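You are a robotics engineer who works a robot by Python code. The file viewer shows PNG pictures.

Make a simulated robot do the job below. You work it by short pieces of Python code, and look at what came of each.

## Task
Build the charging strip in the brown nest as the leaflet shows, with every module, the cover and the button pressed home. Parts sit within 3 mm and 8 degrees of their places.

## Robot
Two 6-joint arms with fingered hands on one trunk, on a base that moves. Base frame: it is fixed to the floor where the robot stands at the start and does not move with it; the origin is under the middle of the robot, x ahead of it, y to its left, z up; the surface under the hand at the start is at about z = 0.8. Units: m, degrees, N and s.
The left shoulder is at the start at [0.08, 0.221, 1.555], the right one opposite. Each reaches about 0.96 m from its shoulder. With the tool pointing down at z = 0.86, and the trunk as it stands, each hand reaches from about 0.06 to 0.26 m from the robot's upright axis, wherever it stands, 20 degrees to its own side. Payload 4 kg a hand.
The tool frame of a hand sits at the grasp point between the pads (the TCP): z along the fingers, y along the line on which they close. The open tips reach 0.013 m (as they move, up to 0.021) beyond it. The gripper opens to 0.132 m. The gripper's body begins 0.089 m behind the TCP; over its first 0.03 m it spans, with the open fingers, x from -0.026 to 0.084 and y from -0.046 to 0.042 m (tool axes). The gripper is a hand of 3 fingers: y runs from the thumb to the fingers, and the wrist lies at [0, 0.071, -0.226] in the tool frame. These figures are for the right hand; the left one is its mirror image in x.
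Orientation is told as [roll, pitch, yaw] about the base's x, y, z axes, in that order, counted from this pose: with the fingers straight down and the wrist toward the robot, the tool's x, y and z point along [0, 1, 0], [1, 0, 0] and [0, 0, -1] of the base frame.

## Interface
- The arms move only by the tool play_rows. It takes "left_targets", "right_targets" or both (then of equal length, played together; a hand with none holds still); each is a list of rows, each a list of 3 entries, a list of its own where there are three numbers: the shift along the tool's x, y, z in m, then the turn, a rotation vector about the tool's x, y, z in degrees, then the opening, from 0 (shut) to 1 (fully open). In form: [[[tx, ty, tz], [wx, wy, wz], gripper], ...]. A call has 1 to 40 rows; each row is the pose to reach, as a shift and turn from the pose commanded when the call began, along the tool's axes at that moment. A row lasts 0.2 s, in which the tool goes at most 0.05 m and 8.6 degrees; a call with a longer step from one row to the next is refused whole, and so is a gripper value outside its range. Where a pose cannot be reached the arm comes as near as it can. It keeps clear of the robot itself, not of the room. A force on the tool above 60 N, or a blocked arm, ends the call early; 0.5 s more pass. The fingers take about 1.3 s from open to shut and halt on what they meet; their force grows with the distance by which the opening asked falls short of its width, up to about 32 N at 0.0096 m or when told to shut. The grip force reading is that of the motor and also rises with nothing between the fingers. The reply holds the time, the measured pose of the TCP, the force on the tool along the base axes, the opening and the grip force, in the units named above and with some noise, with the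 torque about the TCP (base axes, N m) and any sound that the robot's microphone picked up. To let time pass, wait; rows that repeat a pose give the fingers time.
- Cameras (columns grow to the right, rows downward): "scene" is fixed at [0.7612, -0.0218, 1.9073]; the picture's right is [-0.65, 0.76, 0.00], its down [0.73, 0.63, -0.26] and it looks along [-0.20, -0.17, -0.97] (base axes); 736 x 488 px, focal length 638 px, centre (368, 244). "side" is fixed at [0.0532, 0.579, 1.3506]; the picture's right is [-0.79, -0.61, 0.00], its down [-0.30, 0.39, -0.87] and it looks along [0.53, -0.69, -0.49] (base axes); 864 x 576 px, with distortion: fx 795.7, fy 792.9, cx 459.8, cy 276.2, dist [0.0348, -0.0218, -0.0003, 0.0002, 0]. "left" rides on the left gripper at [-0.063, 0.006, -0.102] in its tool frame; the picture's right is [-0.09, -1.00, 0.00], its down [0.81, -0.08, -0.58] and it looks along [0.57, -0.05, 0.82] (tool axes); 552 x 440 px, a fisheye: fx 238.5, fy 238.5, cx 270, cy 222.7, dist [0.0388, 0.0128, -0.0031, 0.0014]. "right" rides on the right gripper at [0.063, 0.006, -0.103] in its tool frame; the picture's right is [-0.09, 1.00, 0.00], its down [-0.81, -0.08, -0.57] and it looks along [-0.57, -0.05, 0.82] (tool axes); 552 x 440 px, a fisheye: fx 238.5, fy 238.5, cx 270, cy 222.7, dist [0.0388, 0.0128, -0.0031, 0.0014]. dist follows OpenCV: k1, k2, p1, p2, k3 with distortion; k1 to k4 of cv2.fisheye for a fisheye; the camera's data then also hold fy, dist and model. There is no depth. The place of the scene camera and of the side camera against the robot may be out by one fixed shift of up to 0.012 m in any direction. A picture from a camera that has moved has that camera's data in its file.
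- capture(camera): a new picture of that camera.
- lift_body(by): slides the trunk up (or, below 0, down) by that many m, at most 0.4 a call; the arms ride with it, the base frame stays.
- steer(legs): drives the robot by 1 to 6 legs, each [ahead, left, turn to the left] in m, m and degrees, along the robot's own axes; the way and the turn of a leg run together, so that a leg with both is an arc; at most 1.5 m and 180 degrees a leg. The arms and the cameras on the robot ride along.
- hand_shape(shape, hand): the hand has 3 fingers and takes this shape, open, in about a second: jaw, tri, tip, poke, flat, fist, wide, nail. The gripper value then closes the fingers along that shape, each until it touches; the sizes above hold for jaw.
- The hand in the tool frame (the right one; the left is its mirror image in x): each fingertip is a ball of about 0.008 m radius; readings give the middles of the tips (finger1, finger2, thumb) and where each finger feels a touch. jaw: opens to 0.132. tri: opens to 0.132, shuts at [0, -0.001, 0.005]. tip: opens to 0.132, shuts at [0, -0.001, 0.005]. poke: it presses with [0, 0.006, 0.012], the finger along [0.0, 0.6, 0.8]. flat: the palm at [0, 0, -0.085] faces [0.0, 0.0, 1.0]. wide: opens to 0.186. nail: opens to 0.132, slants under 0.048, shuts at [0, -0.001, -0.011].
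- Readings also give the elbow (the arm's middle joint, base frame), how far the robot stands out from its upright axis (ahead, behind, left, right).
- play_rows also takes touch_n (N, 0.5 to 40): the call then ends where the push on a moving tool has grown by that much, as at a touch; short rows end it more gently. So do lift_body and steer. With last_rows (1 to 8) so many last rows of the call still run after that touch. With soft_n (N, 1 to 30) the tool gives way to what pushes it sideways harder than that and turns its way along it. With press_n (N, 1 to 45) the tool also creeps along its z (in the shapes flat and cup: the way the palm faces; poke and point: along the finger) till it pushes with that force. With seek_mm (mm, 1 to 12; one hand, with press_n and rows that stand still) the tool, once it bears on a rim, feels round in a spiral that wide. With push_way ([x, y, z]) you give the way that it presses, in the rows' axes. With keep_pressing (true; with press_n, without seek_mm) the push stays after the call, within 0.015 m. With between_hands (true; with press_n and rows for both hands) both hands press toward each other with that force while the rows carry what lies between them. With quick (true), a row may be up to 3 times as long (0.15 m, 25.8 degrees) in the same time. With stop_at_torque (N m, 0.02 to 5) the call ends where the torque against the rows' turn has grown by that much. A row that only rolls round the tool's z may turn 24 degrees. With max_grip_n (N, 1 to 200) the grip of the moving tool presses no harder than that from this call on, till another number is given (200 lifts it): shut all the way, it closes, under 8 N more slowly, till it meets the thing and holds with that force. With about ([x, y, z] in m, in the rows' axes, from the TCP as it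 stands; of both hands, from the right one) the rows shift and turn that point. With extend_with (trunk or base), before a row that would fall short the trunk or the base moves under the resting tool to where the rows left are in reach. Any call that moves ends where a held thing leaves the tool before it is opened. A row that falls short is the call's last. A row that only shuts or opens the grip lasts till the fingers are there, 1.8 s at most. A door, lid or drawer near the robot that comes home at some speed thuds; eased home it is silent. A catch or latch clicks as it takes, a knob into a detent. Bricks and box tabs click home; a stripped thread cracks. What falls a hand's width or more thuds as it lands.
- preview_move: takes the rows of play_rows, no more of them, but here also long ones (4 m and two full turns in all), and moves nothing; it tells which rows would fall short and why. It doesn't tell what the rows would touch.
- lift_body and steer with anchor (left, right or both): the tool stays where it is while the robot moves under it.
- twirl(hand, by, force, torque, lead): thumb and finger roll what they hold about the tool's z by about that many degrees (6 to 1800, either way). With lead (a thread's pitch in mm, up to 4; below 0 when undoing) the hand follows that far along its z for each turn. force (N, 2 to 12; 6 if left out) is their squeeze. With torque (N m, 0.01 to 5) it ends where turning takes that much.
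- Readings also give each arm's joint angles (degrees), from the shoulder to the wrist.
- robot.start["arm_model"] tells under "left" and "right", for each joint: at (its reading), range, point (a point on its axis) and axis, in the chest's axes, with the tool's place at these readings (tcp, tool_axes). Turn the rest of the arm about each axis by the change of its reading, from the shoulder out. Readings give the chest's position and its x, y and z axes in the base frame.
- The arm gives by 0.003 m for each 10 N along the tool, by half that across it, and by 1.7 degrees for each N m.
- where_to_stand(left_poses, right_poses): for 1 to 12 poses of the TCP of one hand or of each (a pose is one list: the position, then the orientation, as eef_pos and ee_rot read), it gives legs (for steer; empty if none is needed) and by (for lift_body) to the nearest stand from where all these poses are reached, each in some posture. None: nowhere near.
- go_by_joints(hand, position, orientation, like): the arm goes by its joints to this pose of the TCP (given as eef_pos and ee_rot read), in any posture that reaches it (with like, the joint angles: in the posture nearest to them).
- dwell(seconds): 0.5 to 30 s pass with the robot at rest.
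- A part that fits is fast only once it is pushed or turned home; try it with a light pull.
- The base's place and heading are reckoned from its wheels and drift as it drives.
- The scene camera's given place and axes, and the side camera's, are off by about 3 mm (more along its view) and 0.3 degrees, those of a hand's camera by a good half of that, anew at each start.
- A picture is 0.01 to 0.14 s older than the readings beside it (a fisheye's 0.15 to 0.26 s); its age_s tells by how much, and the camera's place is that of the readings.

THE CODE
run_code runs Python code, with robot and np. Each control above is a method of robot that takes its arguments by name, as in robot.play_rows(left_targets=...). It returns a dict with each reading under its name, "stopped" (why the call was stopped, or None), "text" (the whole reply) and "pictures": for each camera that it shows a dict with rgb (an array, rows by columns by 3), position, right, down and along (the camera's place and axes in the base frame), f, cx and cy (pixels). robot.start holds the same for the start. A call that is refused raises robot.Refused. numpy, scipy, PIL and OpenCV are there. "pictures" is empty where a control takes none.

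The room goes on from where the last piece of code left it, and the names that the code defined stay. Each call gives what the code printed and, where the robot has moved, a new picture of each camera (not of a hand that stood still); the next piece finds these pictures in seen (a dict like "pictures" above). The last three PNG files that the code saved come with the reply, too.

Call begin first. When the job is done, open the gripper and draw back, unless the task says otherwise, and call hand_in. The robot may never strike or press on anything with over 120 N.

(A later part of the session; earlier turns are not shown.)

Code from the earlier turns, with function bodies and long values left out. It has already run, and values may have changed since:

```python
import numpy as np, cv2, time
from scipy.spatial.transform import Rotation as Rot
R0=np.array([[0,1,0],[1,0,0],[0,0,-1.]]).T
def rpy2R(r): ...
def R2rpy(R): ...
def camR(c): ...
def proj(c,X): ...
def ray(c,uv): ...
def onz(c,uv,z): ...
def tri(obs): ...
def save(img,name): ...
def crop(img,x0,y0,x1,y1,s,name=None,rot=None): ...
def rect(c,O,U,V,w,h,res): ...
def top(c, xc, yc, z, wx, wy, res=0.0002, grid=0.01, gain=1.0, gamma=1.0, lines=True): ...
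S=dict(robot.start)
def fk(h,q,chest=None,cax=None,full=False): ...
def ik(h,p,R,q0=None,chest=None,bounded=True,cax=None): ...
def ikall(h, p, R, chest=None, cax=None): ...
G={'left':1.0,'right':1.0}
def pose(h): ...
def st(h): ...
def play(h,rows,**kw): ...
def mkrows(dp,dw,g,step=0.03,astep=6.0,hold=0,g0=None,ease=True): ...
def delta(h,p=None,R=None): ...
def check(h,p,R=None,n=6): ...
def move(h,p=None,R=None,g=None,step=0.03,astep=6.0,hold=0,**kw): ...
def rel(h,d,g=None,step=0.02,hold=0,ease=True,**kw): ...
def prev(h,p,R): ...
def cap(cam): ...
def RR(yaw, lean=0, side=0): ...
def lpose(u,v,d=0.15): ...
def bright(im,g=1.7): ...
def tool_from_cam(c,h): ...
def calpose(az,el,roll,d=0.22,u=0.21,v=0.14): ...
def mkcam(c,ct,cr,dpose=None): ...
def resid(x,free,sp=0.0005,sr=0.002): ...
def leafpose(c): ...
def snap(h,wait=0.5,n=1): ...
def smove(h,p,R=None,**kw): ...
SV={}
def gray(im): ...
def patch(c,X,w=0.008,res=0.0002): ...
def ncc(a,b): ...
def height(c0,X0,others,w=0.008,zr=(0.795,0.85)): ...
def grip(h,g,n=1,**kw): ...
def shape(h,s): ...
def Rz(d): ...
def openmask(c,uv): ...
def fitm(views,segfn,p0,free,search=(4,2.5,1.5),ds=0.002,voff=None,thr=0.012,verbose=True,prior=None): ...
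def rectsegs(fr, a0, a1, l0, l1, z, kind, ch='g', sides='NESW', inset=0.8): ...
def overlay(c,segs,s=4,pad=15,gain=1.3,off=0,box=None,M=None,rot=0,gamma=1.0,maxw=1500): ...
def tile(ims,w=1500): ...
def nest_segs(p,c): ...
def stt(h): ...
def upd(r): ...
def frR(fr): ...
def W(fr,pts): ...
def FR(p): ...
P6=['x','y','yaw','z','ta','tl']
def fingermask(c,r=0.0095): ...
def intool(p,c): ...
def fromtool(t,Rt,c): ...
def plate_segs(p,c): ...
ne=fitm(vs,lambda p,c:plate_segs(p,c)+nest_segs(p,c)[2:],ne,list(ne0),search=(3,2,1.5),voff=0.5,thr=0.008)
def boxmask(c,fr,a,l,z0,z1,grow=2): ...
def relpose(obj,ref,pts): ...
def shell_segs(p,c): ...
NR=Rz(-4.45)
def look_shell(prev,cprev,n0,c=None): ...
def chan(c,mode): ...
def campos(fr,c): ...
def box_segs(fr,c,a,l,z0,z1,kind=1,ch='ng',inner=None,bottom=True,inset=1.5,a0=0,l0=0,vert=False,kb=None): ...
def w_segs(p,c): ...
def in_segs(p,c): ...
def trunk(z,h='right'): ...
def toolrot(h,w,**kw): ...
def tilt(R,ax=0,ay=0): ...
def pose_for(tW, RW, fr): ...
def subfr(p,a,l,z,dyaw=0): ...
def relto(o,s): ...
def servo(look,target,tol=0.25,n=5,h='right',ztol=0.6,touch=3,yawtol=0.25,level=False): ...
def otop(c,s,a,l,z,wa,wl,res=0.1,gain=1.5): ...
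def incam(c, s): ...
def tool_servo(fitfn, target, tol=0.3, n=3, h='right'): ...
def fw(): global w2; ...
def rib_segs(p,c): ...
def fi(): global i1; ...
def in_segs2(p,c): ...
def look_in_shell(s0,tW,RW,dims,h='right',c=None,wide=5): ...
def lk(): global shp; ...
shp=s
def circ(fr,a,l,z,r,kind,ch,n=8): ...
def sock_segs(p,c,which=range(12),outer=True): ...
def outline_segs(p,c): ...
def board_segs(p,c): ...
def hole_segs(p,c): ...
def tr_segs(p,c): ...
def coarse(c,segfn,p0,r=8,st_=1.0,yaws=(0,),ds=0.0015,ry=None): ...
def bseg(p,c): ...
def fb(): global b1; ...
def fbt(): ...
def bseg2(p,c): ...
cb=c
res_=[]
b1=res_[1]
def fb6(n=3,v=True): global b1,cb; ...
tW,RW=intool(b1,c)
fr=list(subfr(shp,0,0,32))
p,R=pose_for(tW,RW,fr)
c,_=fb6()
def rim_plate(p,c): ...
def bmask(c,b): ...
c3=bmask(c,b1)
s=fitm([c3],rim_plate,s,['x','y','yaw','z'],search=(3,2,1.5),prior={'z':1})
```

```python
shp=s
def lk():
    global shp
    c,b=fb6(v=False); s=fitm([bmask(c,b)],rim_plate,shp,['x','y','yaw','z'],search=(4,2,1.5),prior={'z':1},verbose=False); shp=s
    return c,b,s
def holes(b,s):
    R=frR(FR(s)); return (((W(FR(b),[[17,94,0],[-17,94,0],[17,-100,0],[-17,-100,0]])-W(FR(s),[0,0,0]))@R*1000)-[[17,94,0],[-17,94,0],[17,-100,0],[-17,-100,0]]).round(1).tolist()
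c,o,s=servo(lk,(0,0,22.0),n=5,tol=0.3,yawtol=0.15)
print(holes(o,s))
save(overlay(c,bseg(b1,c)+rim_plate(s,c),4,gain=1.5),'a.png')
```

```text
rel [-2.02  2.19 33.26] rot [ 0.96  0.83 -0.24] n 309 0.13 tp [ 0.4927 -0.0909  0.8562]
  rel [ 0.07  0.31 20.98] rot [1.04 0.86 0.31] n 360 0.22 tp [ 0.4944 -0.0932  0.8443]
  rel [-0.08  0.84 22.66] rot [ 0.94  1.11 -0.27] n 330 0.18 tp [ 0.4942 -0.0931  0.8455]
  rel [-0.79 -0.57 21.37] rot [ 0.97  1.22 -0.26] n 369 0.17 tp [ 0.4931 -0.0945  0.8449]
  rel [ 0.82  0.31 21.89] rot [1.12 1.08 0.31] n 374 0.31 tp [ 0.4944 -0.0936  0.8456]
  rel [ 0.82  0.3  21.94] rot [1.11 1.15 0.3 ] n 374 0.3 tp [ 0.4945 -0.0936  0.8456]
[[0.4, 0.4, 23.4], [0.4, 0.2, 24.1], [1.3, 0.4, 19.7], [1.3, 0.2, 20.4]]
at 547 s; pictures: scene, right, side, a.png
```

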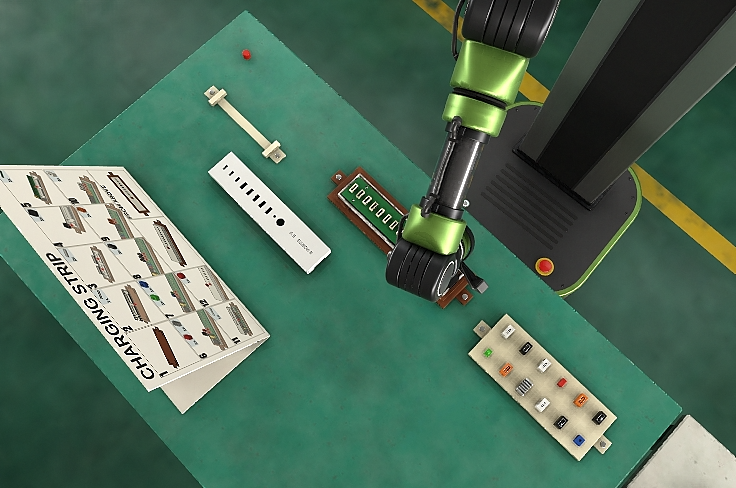

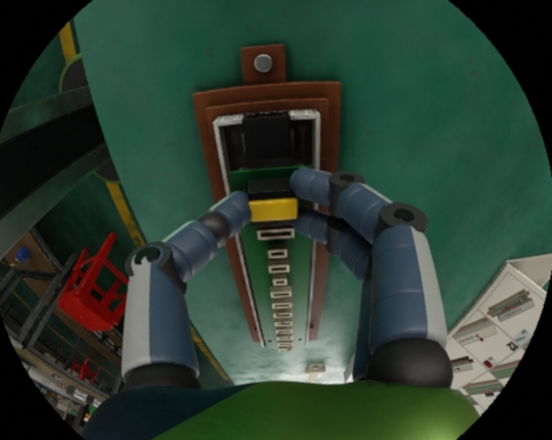

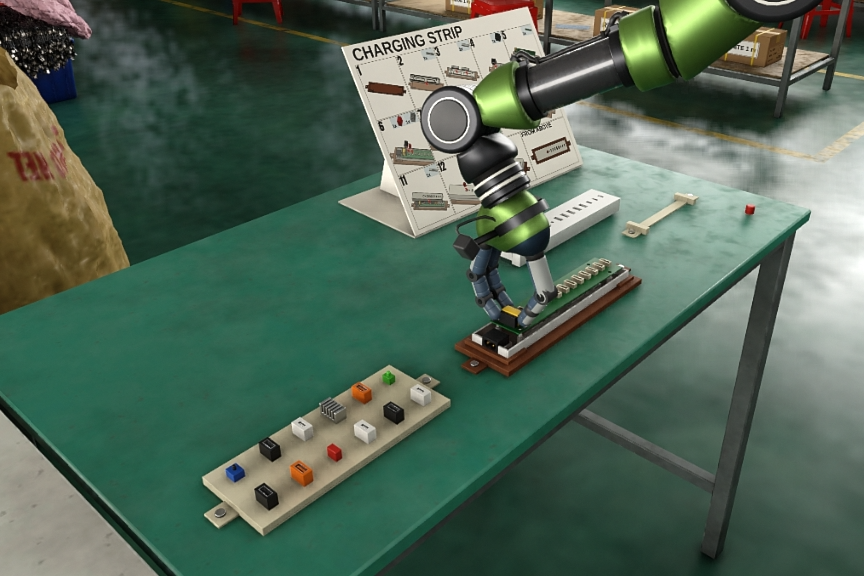

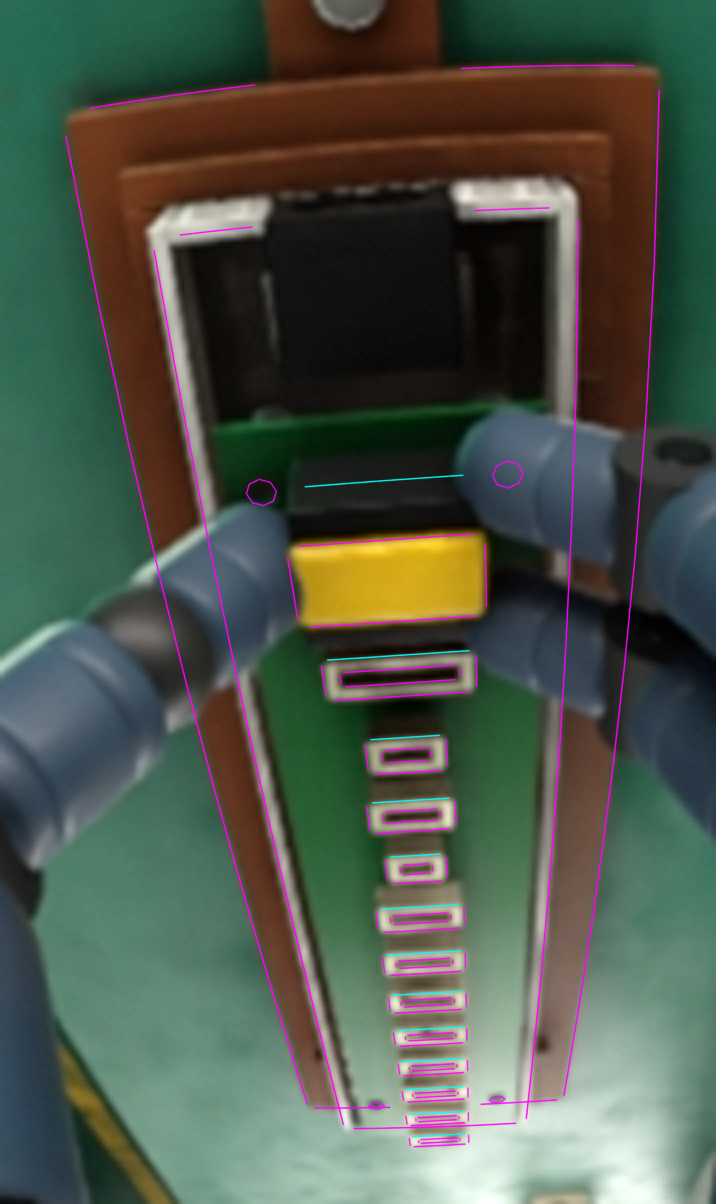

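```python
def dmove(h,tR,dp,dw,up=0.004,lat=(0.0015,0.0015),yaw=1.0,hold=1,**kw):
    # reach the pose (shift dp, turn dw in base axes) always from the same side, so that the joints' play is taken up alike
    U_=np.array([0,0,up]); L_=np.array([lat[0],lat[1],0]); Y=np.array([0,0,yaw]); rows=[]
    dz=np.array([0,0,min(dp[2],0)])
    way=[(U_*0.7,0*Y),(dp-dz+U_+L_,dw+Y),(dp-dz+U_+L_,dw+Y),(dp-dz+U_,dw),(dp-dz+U_,dw)]
    n=max(2,int(np.ceil((up-dz[2])/0.002)))
    way+=[(dp+(U_-dz)*(1-(k+1)/n),dw) for k in range(n)]+[(dp,dw)]*hold
    for p,w in way: rows.append([list(map(float,tR.T@p)),list(map(float,tR.T@w)),float(G[h])])
    return play(h,rows,**kw)
def servo(look,target,tol=0.25,n=5,h='right',ztol=0.7,yawtol=0.25,level=None,gain=1.0,**kw):
    for i in range(n+1):
        c,o,s=look(); t,r=relto(o,s); e=np.array(target[:3])-t; dy=((target[3] if len(target)>3 else 0)-r[2]+180)%360-180
        print('  rel',t.round(2),'rot',r.round(2),'n',s['_n'],round(s['_e'],2),'tp',c['tp'])
        if (np.abs(e[:2]).max()<tol and abs(e[2])<ztol and abs(dy)<yawtol) or i==n: return c,o,s
        if abs(e[2])<ztol*0.6: e[2]=0
        g=gain if i else 1.0
        dw=np.array([0,0,dy*g if abs(dy)>=yawtol*0.5 else 0.]); e[:2]*=g
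        if level is not None and i==0: dw[:2]=np.array(level)-r[:2]
        Rs=frR(FR(s)); dR=Rot.from_rotvec(Rs@np.radians(dw)); O=W(FR(o),[0,0,0])
        dp=Rs@e/1000+(dR.apply(c['tp']-O)-(c['tp']-O))
        r_=dmove(h,c['tR'],dp,dR.as_rotvec(degrees=True),**kw)
c,o,s=servo(lk,(0,0,22.3),n=5,tol=0.35,yawtol=0.15,gain=0.8)
print(holes(o,s))
```

```text
rel [ 0.83  0.05 21.74] rot [1.04 1.12 0.28] n 375 0.3 tp [ 0.4945 -0.0936  0.8456]
  rel [-1.25 -0.58 22.99] rot [ 0.71  1.26 -0.44] n 361 0.14 tp [ 0.4927 -0.0941  0.8456]
  rel [-0.16 -0.24 23.33] rot [0.43 1.29 0.01] n 331 0.18 tp [ 0.493  -0.0939  0.8454]
  rel [-0.35  0.16 21.91] rot [ 0.48  1.51 -0.08] n 346 0.18 tp [ 0.4935 -0.0918  0.8455]
  rel [ 0.13 -0.02 21.56] rot [ 0.69  1.8  -0.06] n 352 0.26 tp [ 0.4939 -0.0921  0.8452]
  rel [-0.11  0.14 22.39] rot [ 0.64  2.16 -0.04] n 339 0.2 tp [ 0.4941 -0.0937  0.8449]
[[-0.0, 0.1, 22.8], [0.0, 0.1, 24.1], [-0.2, 0.1, 20.6], [-0.2, 0.2, 21.9]]
at 559 s; pictures: scene, side
```

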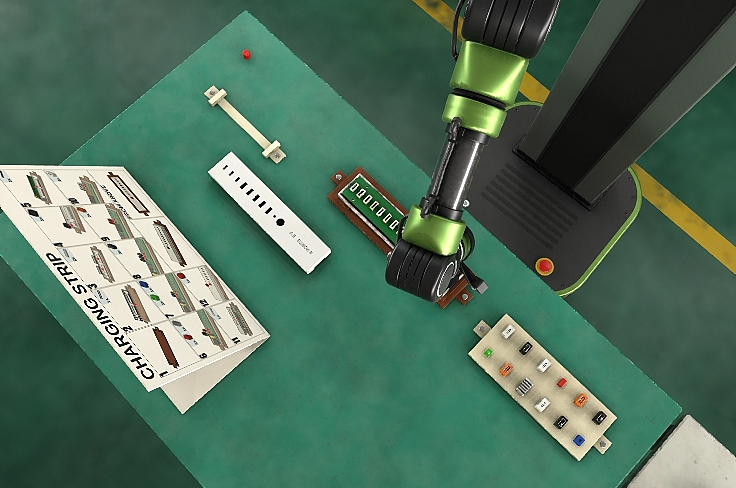

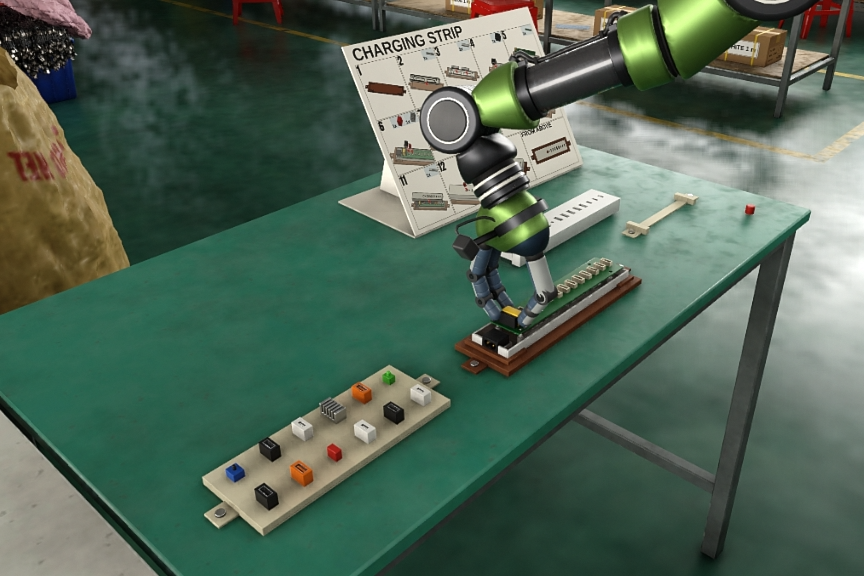

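```python
rel('right',[0,0,-0.005],step=0.001,ease=False,touch_n=4); stt('right')
c,o,s=lk(); print(holes(o,s))
rel('right',[0,0,-0.005],step=0.0007,ease=False,touch_n=4); upd(robot.dwell(seconds=0.5)); stt('right')
c,o,s=lk(); print(holes(o,s))
sd_=cap('side')
save(tile([overlay(c,[],4,gain=1.5,box=(200,130,350,370)),bright(crop(sd_['rgb'],460,245,650,370,4.5),1.3)]),'a.png')
```

```text
right p [ 0.4948 -0.0938  0.8397] r [-1.8, 1.4, -3.9] F [-0.4, -0.3, -0.1] M [0.07, -0.03, 0.0] op 0.0212 gf 17.5 
   tips [[0.0119, 0.0174, 0.0047], [-0.0118, 0.0182, 0.0035], [0.0002, -0.0179, 0.0037]] touch [[0.0103, 0.013, 0.0039], [-0.011, 0.0121, 0.0044], [0.0008, -0.0122, 0.0039]] cz 1.563 {}
[[0.1, 0.2, 16.9], [0.1, 0.2, 18.2], [-0.0, 0.2, 15.1], [0.0, 0.2, 16.4]]
STOPPED: stopped in row 8 (right hand): the force on the tool changed by as much as was asked; the commanded pose now lies on the row's line, as far along as the tool got
right p [ 0.495  -0.0927  0.8371] r [-1.7, 1.4, -3.9] F [-0.17, 1.63, -0.71] M [0.08, 0.01, 0.04] op 0.0213 gf 18.1 
   tips [[0.0119, 0.0174, 0.0047], [-0.0118, 0.0182, 0.0035], [0.0002, -0.0179, 0.0037]] touch [[0.0102, 0.0126, 0.0053], [-0.0109, 0.0118, 0.004], [-0.0006, -0.0119, 0.0033]] cz 1.563 {}
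[[0.0, 0.4, 14.5], [0.0, 0.4, 15.7], [0.1, 0.4, 14.0], [0.1, 0.4, 15.2]]
at 565 s; pictures: scene, right, side, a.png
```

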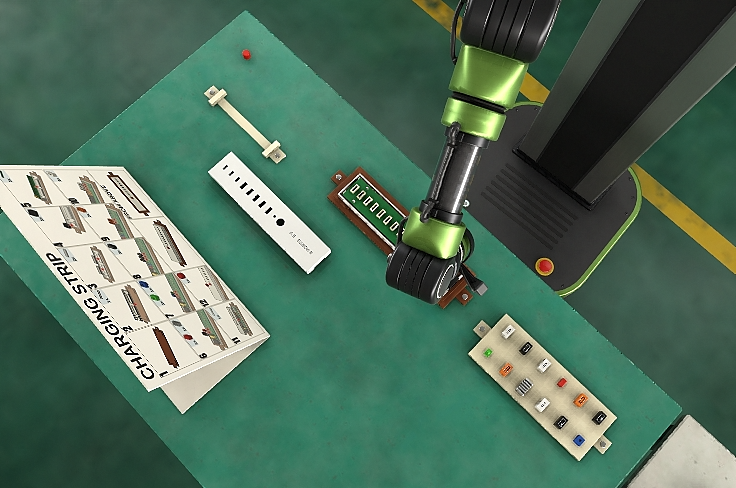

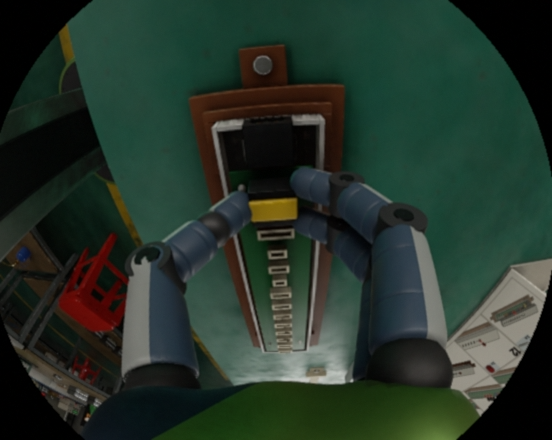

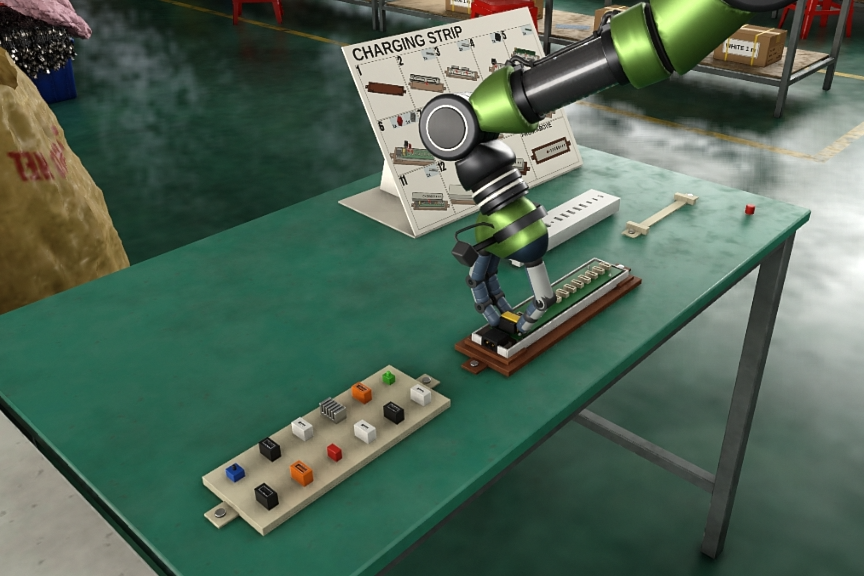

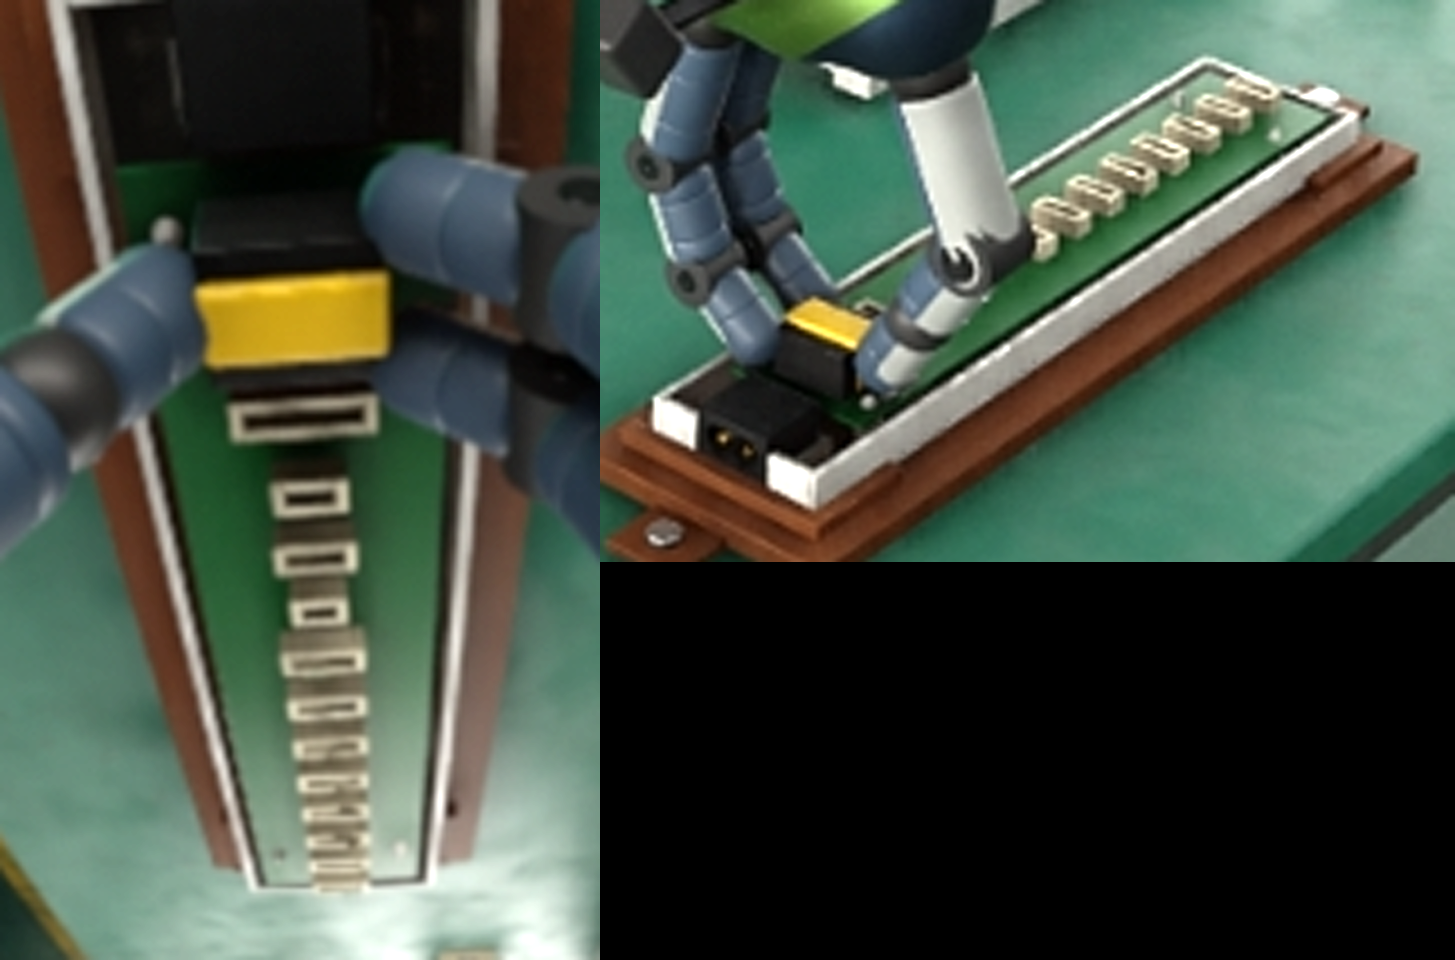

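```python
rel('right',NR@[0,0.0008,-0.0005],hold=1)
grip('right',0.25,1); upd(robot.dwell(seconds=0.5)); stt('right')
rel('right',[0,0,0.022],step=0.005)
grip('right',0.8)
smove('right',[0.50,-0.16,0.862],RR(40,5))
smove('right',[0.51,-0.19,0.862],RR(85.4,0))
def look_board(b0,s0,n=3,which=range(12),h='right'):
    c=fingermask(snap(h,n=n))
    f=lambda p,c: sock_segs(p,c,which)
    b=coarse(c,f,b0,r=4); b=fitm([c],f,b,['x','y','yaw','z','ta'],search=(2,1.5,1),ds=0.001,verbose=False)
    s=fitm([c],rim_plate,{**s0,'x':b['x'],'y':b['y'],'yaw':b['yaw']},['x','y','yaw','z'],search=(3,2,1.5),verbose=False)
    return c,b,s
c,b1,shp=look_board({**dict(zip(['x','y','yaw','z'],subfr(shp,0,0,13))),'ta':0,'tl':0},shp); print(holes(b1,shp),b1['_e'],FR(b1))
save(overlay(c,bseg(b1,c)+rim_plate(shp,c),4,gain=1.5),'a.png')
```

```text
right p [ 0.4953 -0.0917  0.8364] r [-1.5, 1.2, -3.9] F [0.21, 0.09, -0.37] M [0.0, 0.01, 0.02] op 0.0333 gf 0.1 
   tips [[0.0116, 0.0239, 0.0047], [-0.0119, 0.0237, 0.0058], [-0.0002, -0.0253, 0.0044]] touch None cz 1.563 {}
[[-0.1, 0.2, 13.4], [-0.1, 0.3, 13.4], [-0.6, 0.2, 13.6], [-0.6, 0.3, 13.6]] 0.1476729787628045 (487.65982013966794, -179.77411478686219, -4.894466561075673, 822.0126255691285, -0.044043141514415955, 0)
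at 578 s; pictures: scene, right, side, a.png
```

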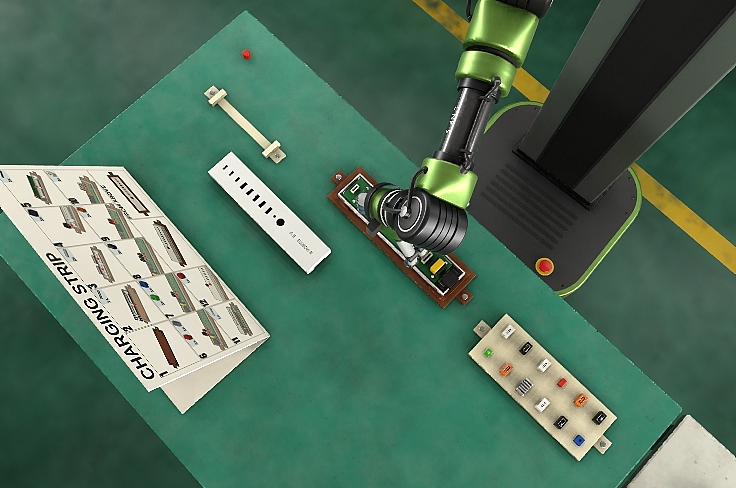

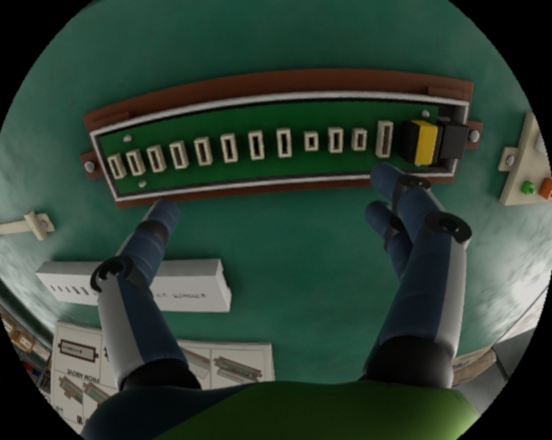

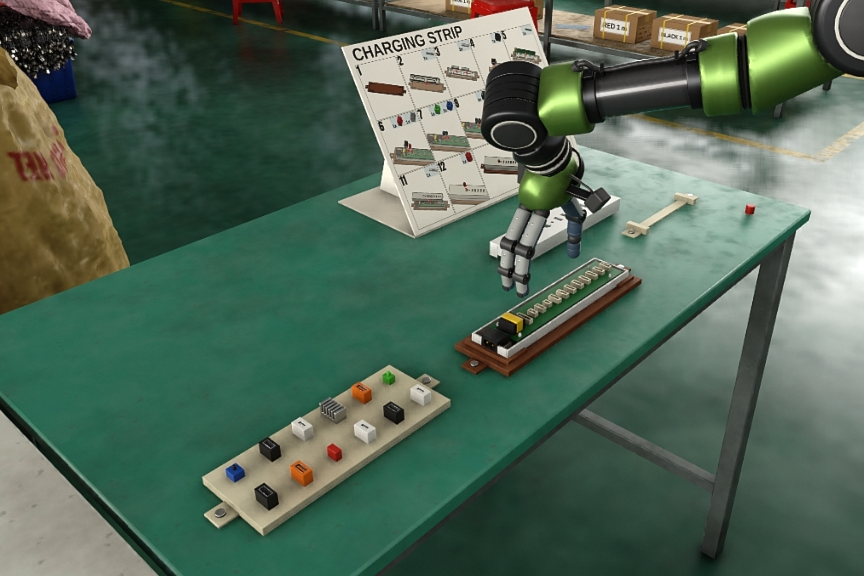

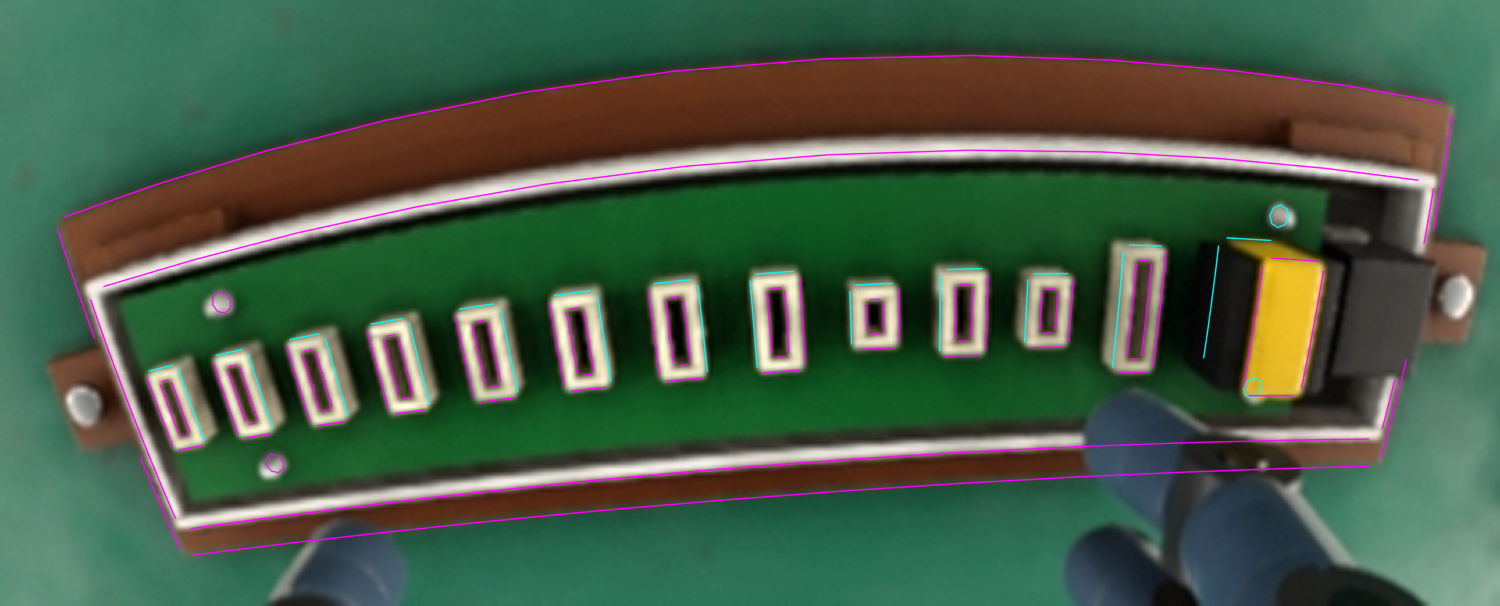

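```python
rel('right',[0,0,0.015])
shape('right','poke'); upd(robot.dwell(seconds=0.5)); stt('right')
```

```text
right p [ 0.51   -0.1895  0.8754] r [0.0, 0.3, 85.3] F [0.23, 0.33, 0.01] M [0.02, 0.02, 0.01] op 0.0 gf 0.0 
   tips [[0.0119, 0.0148, -0.0204], [-0.0112, 0.0147, -0.0218], [-0.0001, 0.0264, -0.0142]] touch None cz 1.5631 {}
at 580 s; pictures: scene, right, side
```

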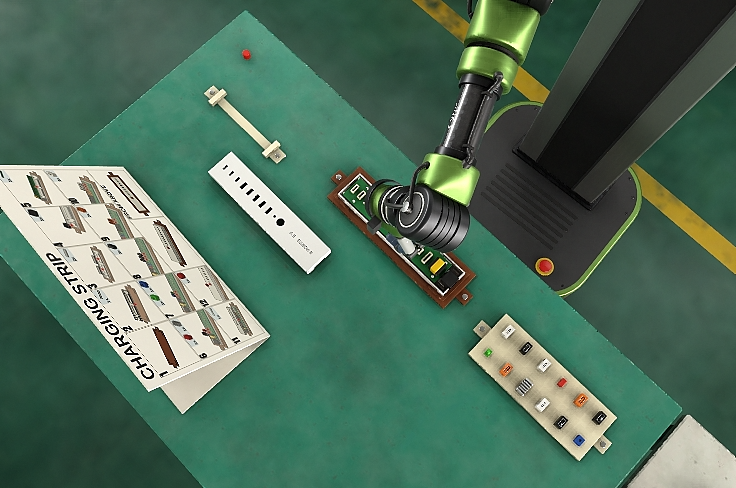

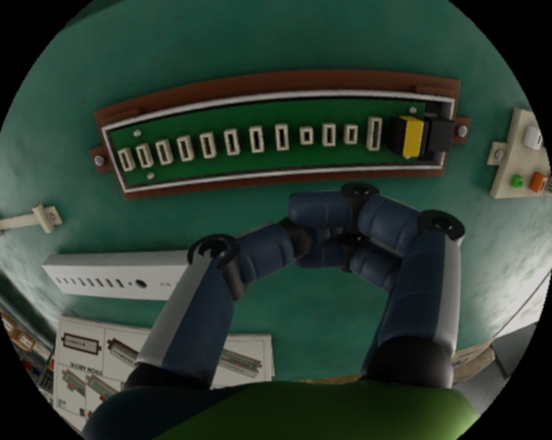

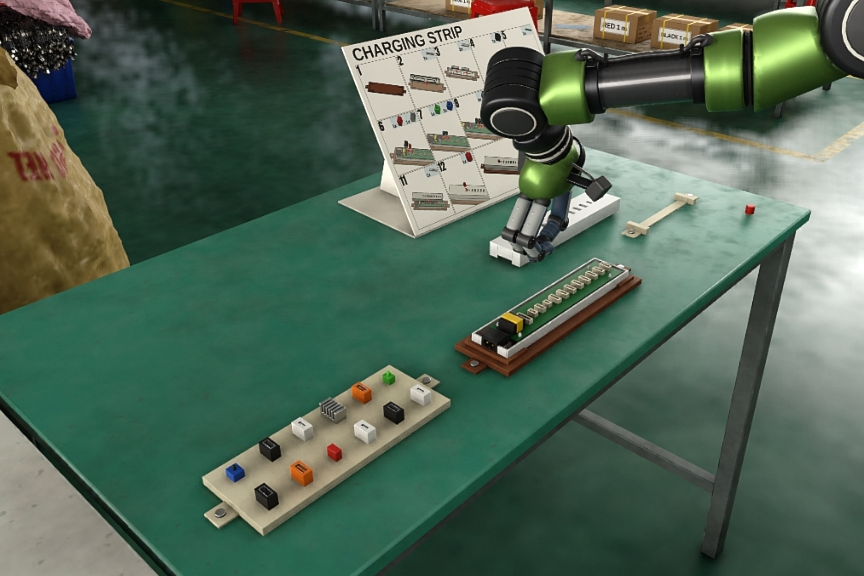

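```python
upd(robot.dwell(seconds=1.0)); stt('right')
r=grip('right',1.0,2); upd(robot.dwell(seconds=0.5)); stt('right'); print([l for l in r['text'].split('\n') if l.startswith('right') or ':' not in l])
r=grip('right',0.0,2); upd(robot.dwell(seconds=0.5)); stt('right')
```

```text
right p [ 0.51   -0.1895  0.8754] r [0.0, 0.3, 85.3] F [-0.16, 0.28, -0.14] M [0.01, -0.05, 0.04] op 0.0 gf 0.1 
   tips [[0.0119, 0.0148, -0.0204], [-0.0112, 0.0147, -0.0218], [-0.0001, 0.0264, -0.0142]] touch None cz 1.5631 {}
right p [ 0.51   -0.1895  0.8754] r [0.0, 0.3, 85.3] F [0.19, 0.31, -0.28] M [-0.04, 0.03, -0.02] op 0.0 gf 0.1 
   tips [[0.0119, 0.0148, -0.0204], [-0.0112, 0.0147, -0.0218], [-0.0001, 0.0264, -0.0142]] touch None cz 1.5631 {}
['right_eef_pos: [0.51, -0.1895, 0.8754]', 'right_ee_rot: [0.0, 0.3, 85.3]', 'right_force: [-0.1, -0.1, 0.1]', 'right_mean force: [-0.07, 0.07, 0.69]', 'right_moment: [0.04, 0.04, 0.0]', 'right_opening: 0.0', 'right_grasp_force: 0.0', 'right_shape: poke', 'right_fingertips: [[0.0119, 0.0148, -0.0204], [-0.0112, 0.0147, -0.0218], [-0.0001, 0.0264, -0.0142]]', 'right_joint angles: [-20.4, 11.9, 0.0, 67.3, -36.3, -96.7, -64.2]', 'right_elbow: [0.2007, -0.2317, 1.2036]', "right joints allow a turn about the tool's z of: [250.0, -100.0]"]
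right p [ 0.51   -0.1895  0.8754] r [0.0, 0.3, 85.3] F [0.2, 0.09, 0.28] M [0.0, 0.02, -0.01] op 0.0 gf 0.0 
   tips [[0.0119, 0.0148, -0.0204], [-0.0112, 0.0147, -0.0218], [-0.0001, 0.0264, -0.0142]] touch None cz 1.5631 {}
at 583 s; pictures: scene, side
```

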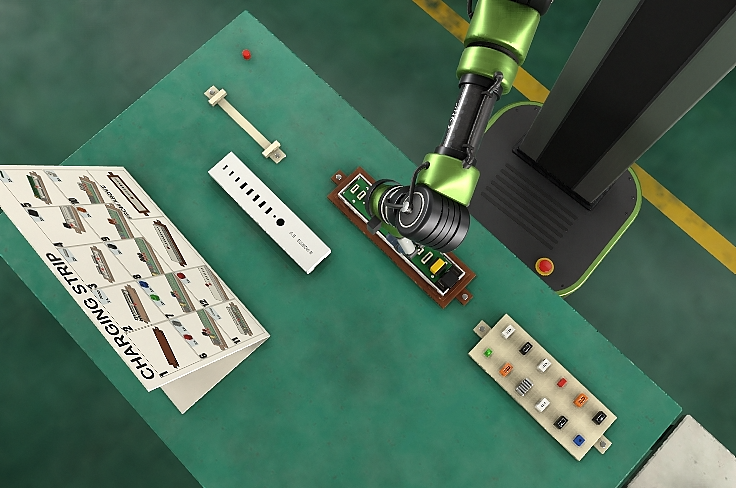

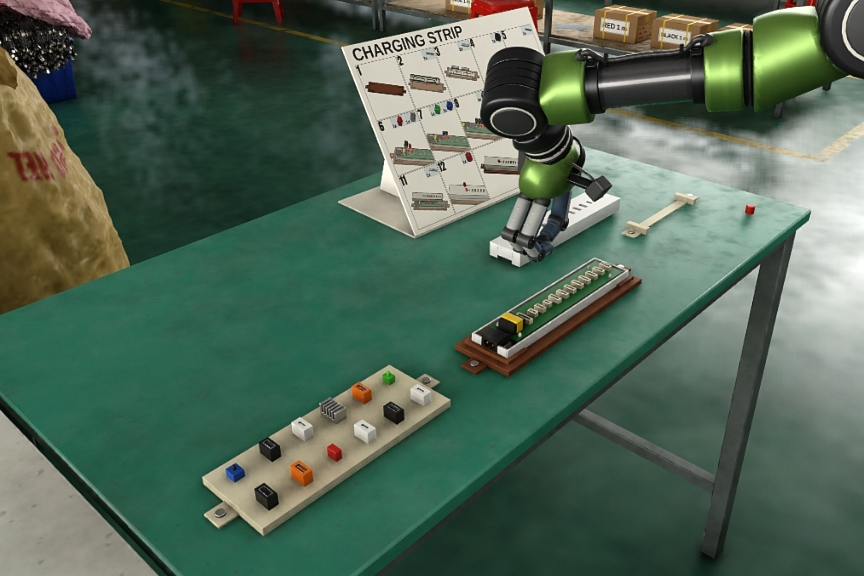

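```python
shape('right','jaw'); grip('right',1.0,2); upd(robot.dwell(seconds=0.5)); stt('right')
shape('right','poke'); upd(robot.dwell(seconds=1.0)); stt('right')
c=snap('right'); save(bright(crop(c['rgb'],130,130,470,400,3),1.6),'a.png')
```

```text
right p [ 0.51   -0.1895  0.8754] r [0.0, 0.3, 85.3] F [0.2, -0.07, 0.24] M [0.01, 0.01, -0.03] op 0.1319 gf 0.1 
   tips [[0.0119, 0.0742, 0.0043], [-0.0122, 0.0738, 0.0056], [0.0002, -0.0763, 0.0043]] touch None cz 1.5631 {}
right p [ 0.5101 -0.1895  0.8754] r [0.0, 0.3, 85.3] F [-0.21, 0.27, 0.08] M [-0.02, 0.0, -0.02] op 0.0001 gf 0.1 
   tips [[0.0128, 0.0141, -0.0219], [-0.0125, 0.0144, -0.0206], [0.0, 0.0261, -0.0135]] touch None cz 1.5631 {}
at 589 s; pictures: scene, side, a.png
```

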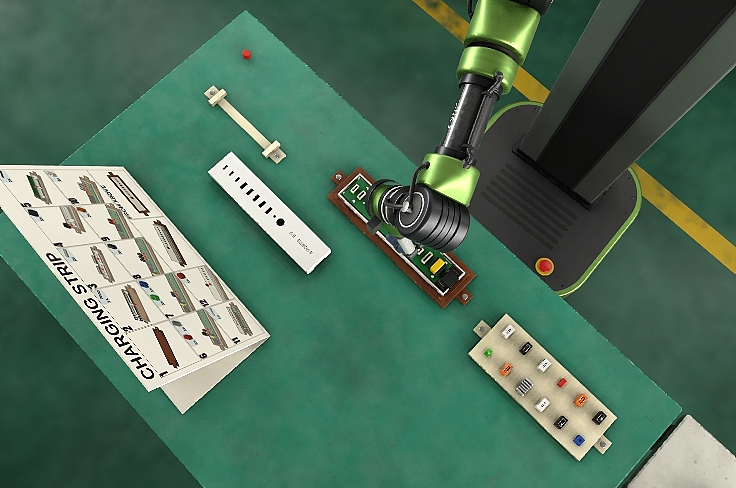

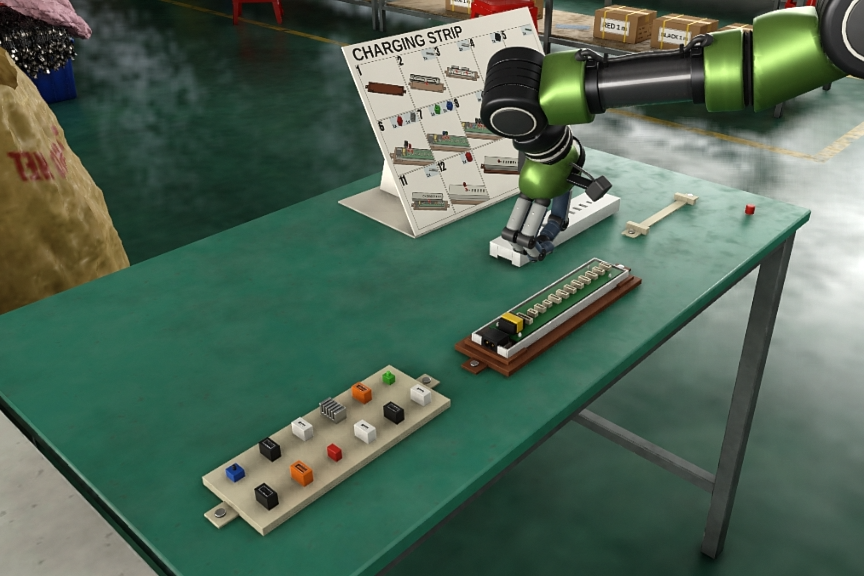

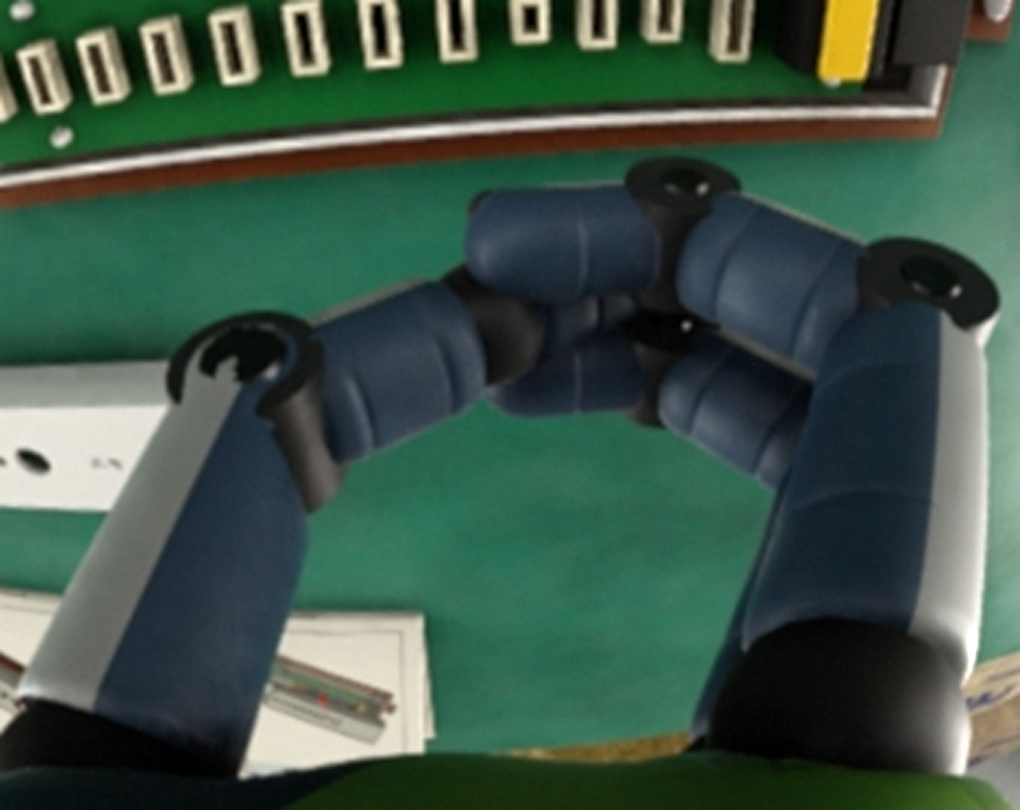

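```python
shape('right','jaw'); grip('right',0.45,1); upd(robot.dwell(seconds=0.5))
def thumb_press(X,R,force,depth=0.008,h='right',above=0.004,verbose=True):
    tip=np.array(S[h+'_fingertips'][2]); ctr=R@tip
    p=np.array(X)+[0,0,0.0095+above]-ctr
    smove(h,p+[0,0,0.010],R,step=0.015); smove(h,p,R,step=0.004,hold=1)
    rel(h,[0,0,-(above+0.004)],step=0.0007,ease=False,touch_n=1.5); z0=S[h+'_eef_pos'][2]
    r=rel(h,[0,0,-depth],step=0.0005,ease=False,touch_n=force); 
    print('   touch z',z0,'end z',S[h+'_eef_pos'][2],'F',S[h+'_force'],S.get(h+'_touch'))
    rel(h,[0,0,0.015],step=0.004)
Rp=tilt(RR(85.4),ax=-8)
thumb_press(W(FR(b1),[0,88,15.2]),Rp,12,depth=0.012)
thumb_press(W(FR(b1),[0,-95.5,5.65]),Rp,12,depth=0.012)
grip('right',0.8); smove('right',[0.51,-0.19,0.862],RR(85.4,0))
c,b1,shp=look_board(b1,shp); print(holes(b1,shp),b1['_e'],FR(b1))
```

```text
STOPPED: stopped in row 7 (right hand): the force on the tool changed by as much as was asked; the commanded pose now lies on the row's line, as far along as the tool got
STOPPED: stopped in row 14 (right hand): the force on the tool changed by as much as was asked; the commanded pose now lies on the row's line, as far along as the tool got
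   touch z 0.8571 end z 0.8568 F [-1.1, 0.7, 4.3] [None, None, [0.0022, -0.0429, 0.0138]]
STOPPED: stopped in row 8 (right hand): the force on the tool changed by as much as was asked; the commanded pose now lies on the row's line, as far along as the tool got
STOPPED: stopped in row 13 (right hand): the force on the tool changed by as much as was asked; the commanded pose now lies on the row's line, as far along as the tool got
   touch z 0.8467 end z 0.8464 F [-0.6, 1.5, 3.6] [None, None, [-0.0055, -0.0423, 0.0136]]
[[-0.0, 0.2, 13.3], [-0.0, 0.2, 13.3], [0.0, 0.2, 13.6], [0.0, 0.2, 13.6]] 0.13749680390463734 (489.03677534174255, -180.79024756113256, -4.717240132866855, 821.4047755685314, -0.10259806133487505, 0)
at 619 s; pictures: scene, right, side
```

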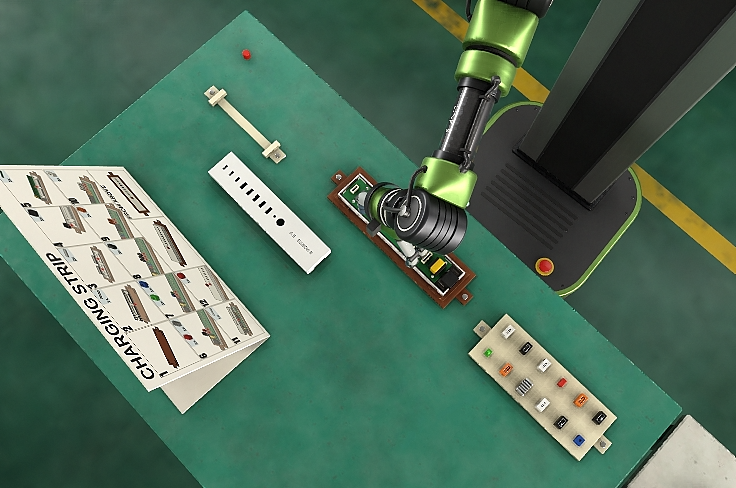

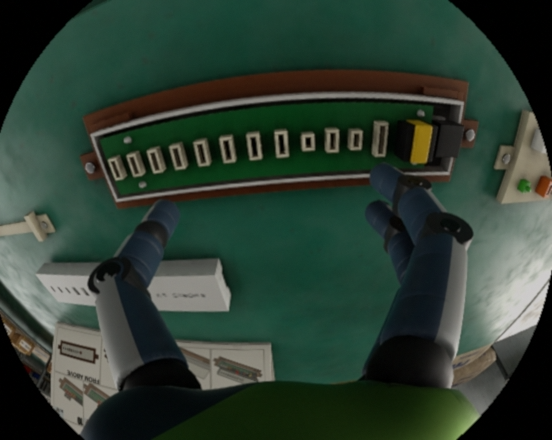

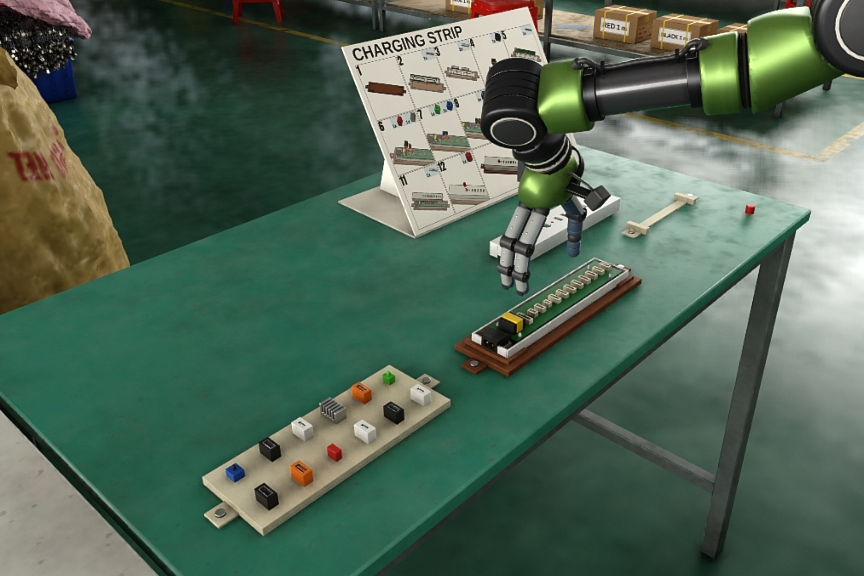

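```python
def tray_segs(p,c):
    fr=FR(p); cp=campos(fr,c); s=[]
    for sd,vis in [('E',cp[0]<p['W']),('W',cp[0]>-p['W']),('N',cp[1]<p['L']),('S',cp[1]>-p['L'])]:
        k=1 if vis else None
        if sd in 'EW': s+=rectsegs(fr,-p['W'],p['W'],-p['L'],p['L'],0,k,(1,0,0),sides=sd,inset=3)
        else: s+=rectsegs(fr,13,p['W'],-p['L'],p['L'],0,k,(1,0,0),sides=sd,inset=2)+rectsegs(fr,-p['W'],-13,-p['L'],p['L'],0,k,(1,0,0),sides=sd,inset=2)
    return s
vs=[SV[k] for k in ['t0','t1','t2','t3','s3','n2']]
ty=fitm(vs,tray_segs,dict(x=536.0,y=166,yaw=-4.4,z=810,W=46.5,L=125),['x','y','yaw','z','W','L'],search=(8,4,2,1.5),voff=0.7)
TO=[incam(c,{**ty,**dict(zip('xyz',np.array([ty['x'],ty['y'],ty['z']])-ty['_off'][i]*1000))}) for i,c in enumerate(vs)]
MOD={'white1':(-24,-100),'black1':(-24,-60),'white2':(-24,-20),'red':(-24,20),'orange2':(-24,60),'black3':(-24,100),'green':(24,-100),'orange1':(24,-60),'sink':(24,-20),'white3':(24,20),'black2':(24,60),'blue':(24,100)}
DIM={'white':(10,5.5,14),'black':(10,5.5,14),'orange':(10,5.5,14),'red':(7,4,10),'green':(6,4.5,8),'blue':(6.5,6,9),'sink':(13,7,14)}
kind=lambda n:n.rstrip('123')
def wire(fr,a,l,z0,z1):
    s=rectsegs(fr,-a,a,-l,l,z1,0,inset=0)+rectsegs(fr,-a,a,-l,l,z0,None,inset=0)
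    return s
def modcrop(c,fr,n,s=7,r=24,dims=None,gain=1.4):
    a,l,h=dims or DIM[kind(n)]; uv=proj(c,W(fr,[0,0,h/2])).astype(int)
    return overlay(c,wire(fr,a,l,0,h),s,box=(max(uv[0]-r,0),max(uv[1]-r,0),uv[0]+r,uv[1]+r),gain=gain)
ims=[]
for n in ['white1','green','sink','red','blue']:
    for i in (0,1,2,3):
        fr=(*MOD[n],0,0,0,0); uv=proj(TO[i],W(fr,[0,0,5]))
        if 25<uv[1]<260: ims.append(modcrop(TO[i],fr,n,s=6))
save(tile(ims),'a.png')
```

```text
{'x': 536.16, 'y': 168.25, 'yaw': -4.44, 'z': 810.66, 'W': 48.2, 'L': 122.31} n [250, 289, 197, 137, 10, 69] med 0.07 [[0.0, -0.3, 0.2], [0.3, 0.5, -1.3], [0.2, -0.3, -0.1], [-0.9, 0.0, -0.0], [0.0, 0.1, 0.8], [-0.2, 0.0, -0.1]]
at 619 s; pictures: a.png
```

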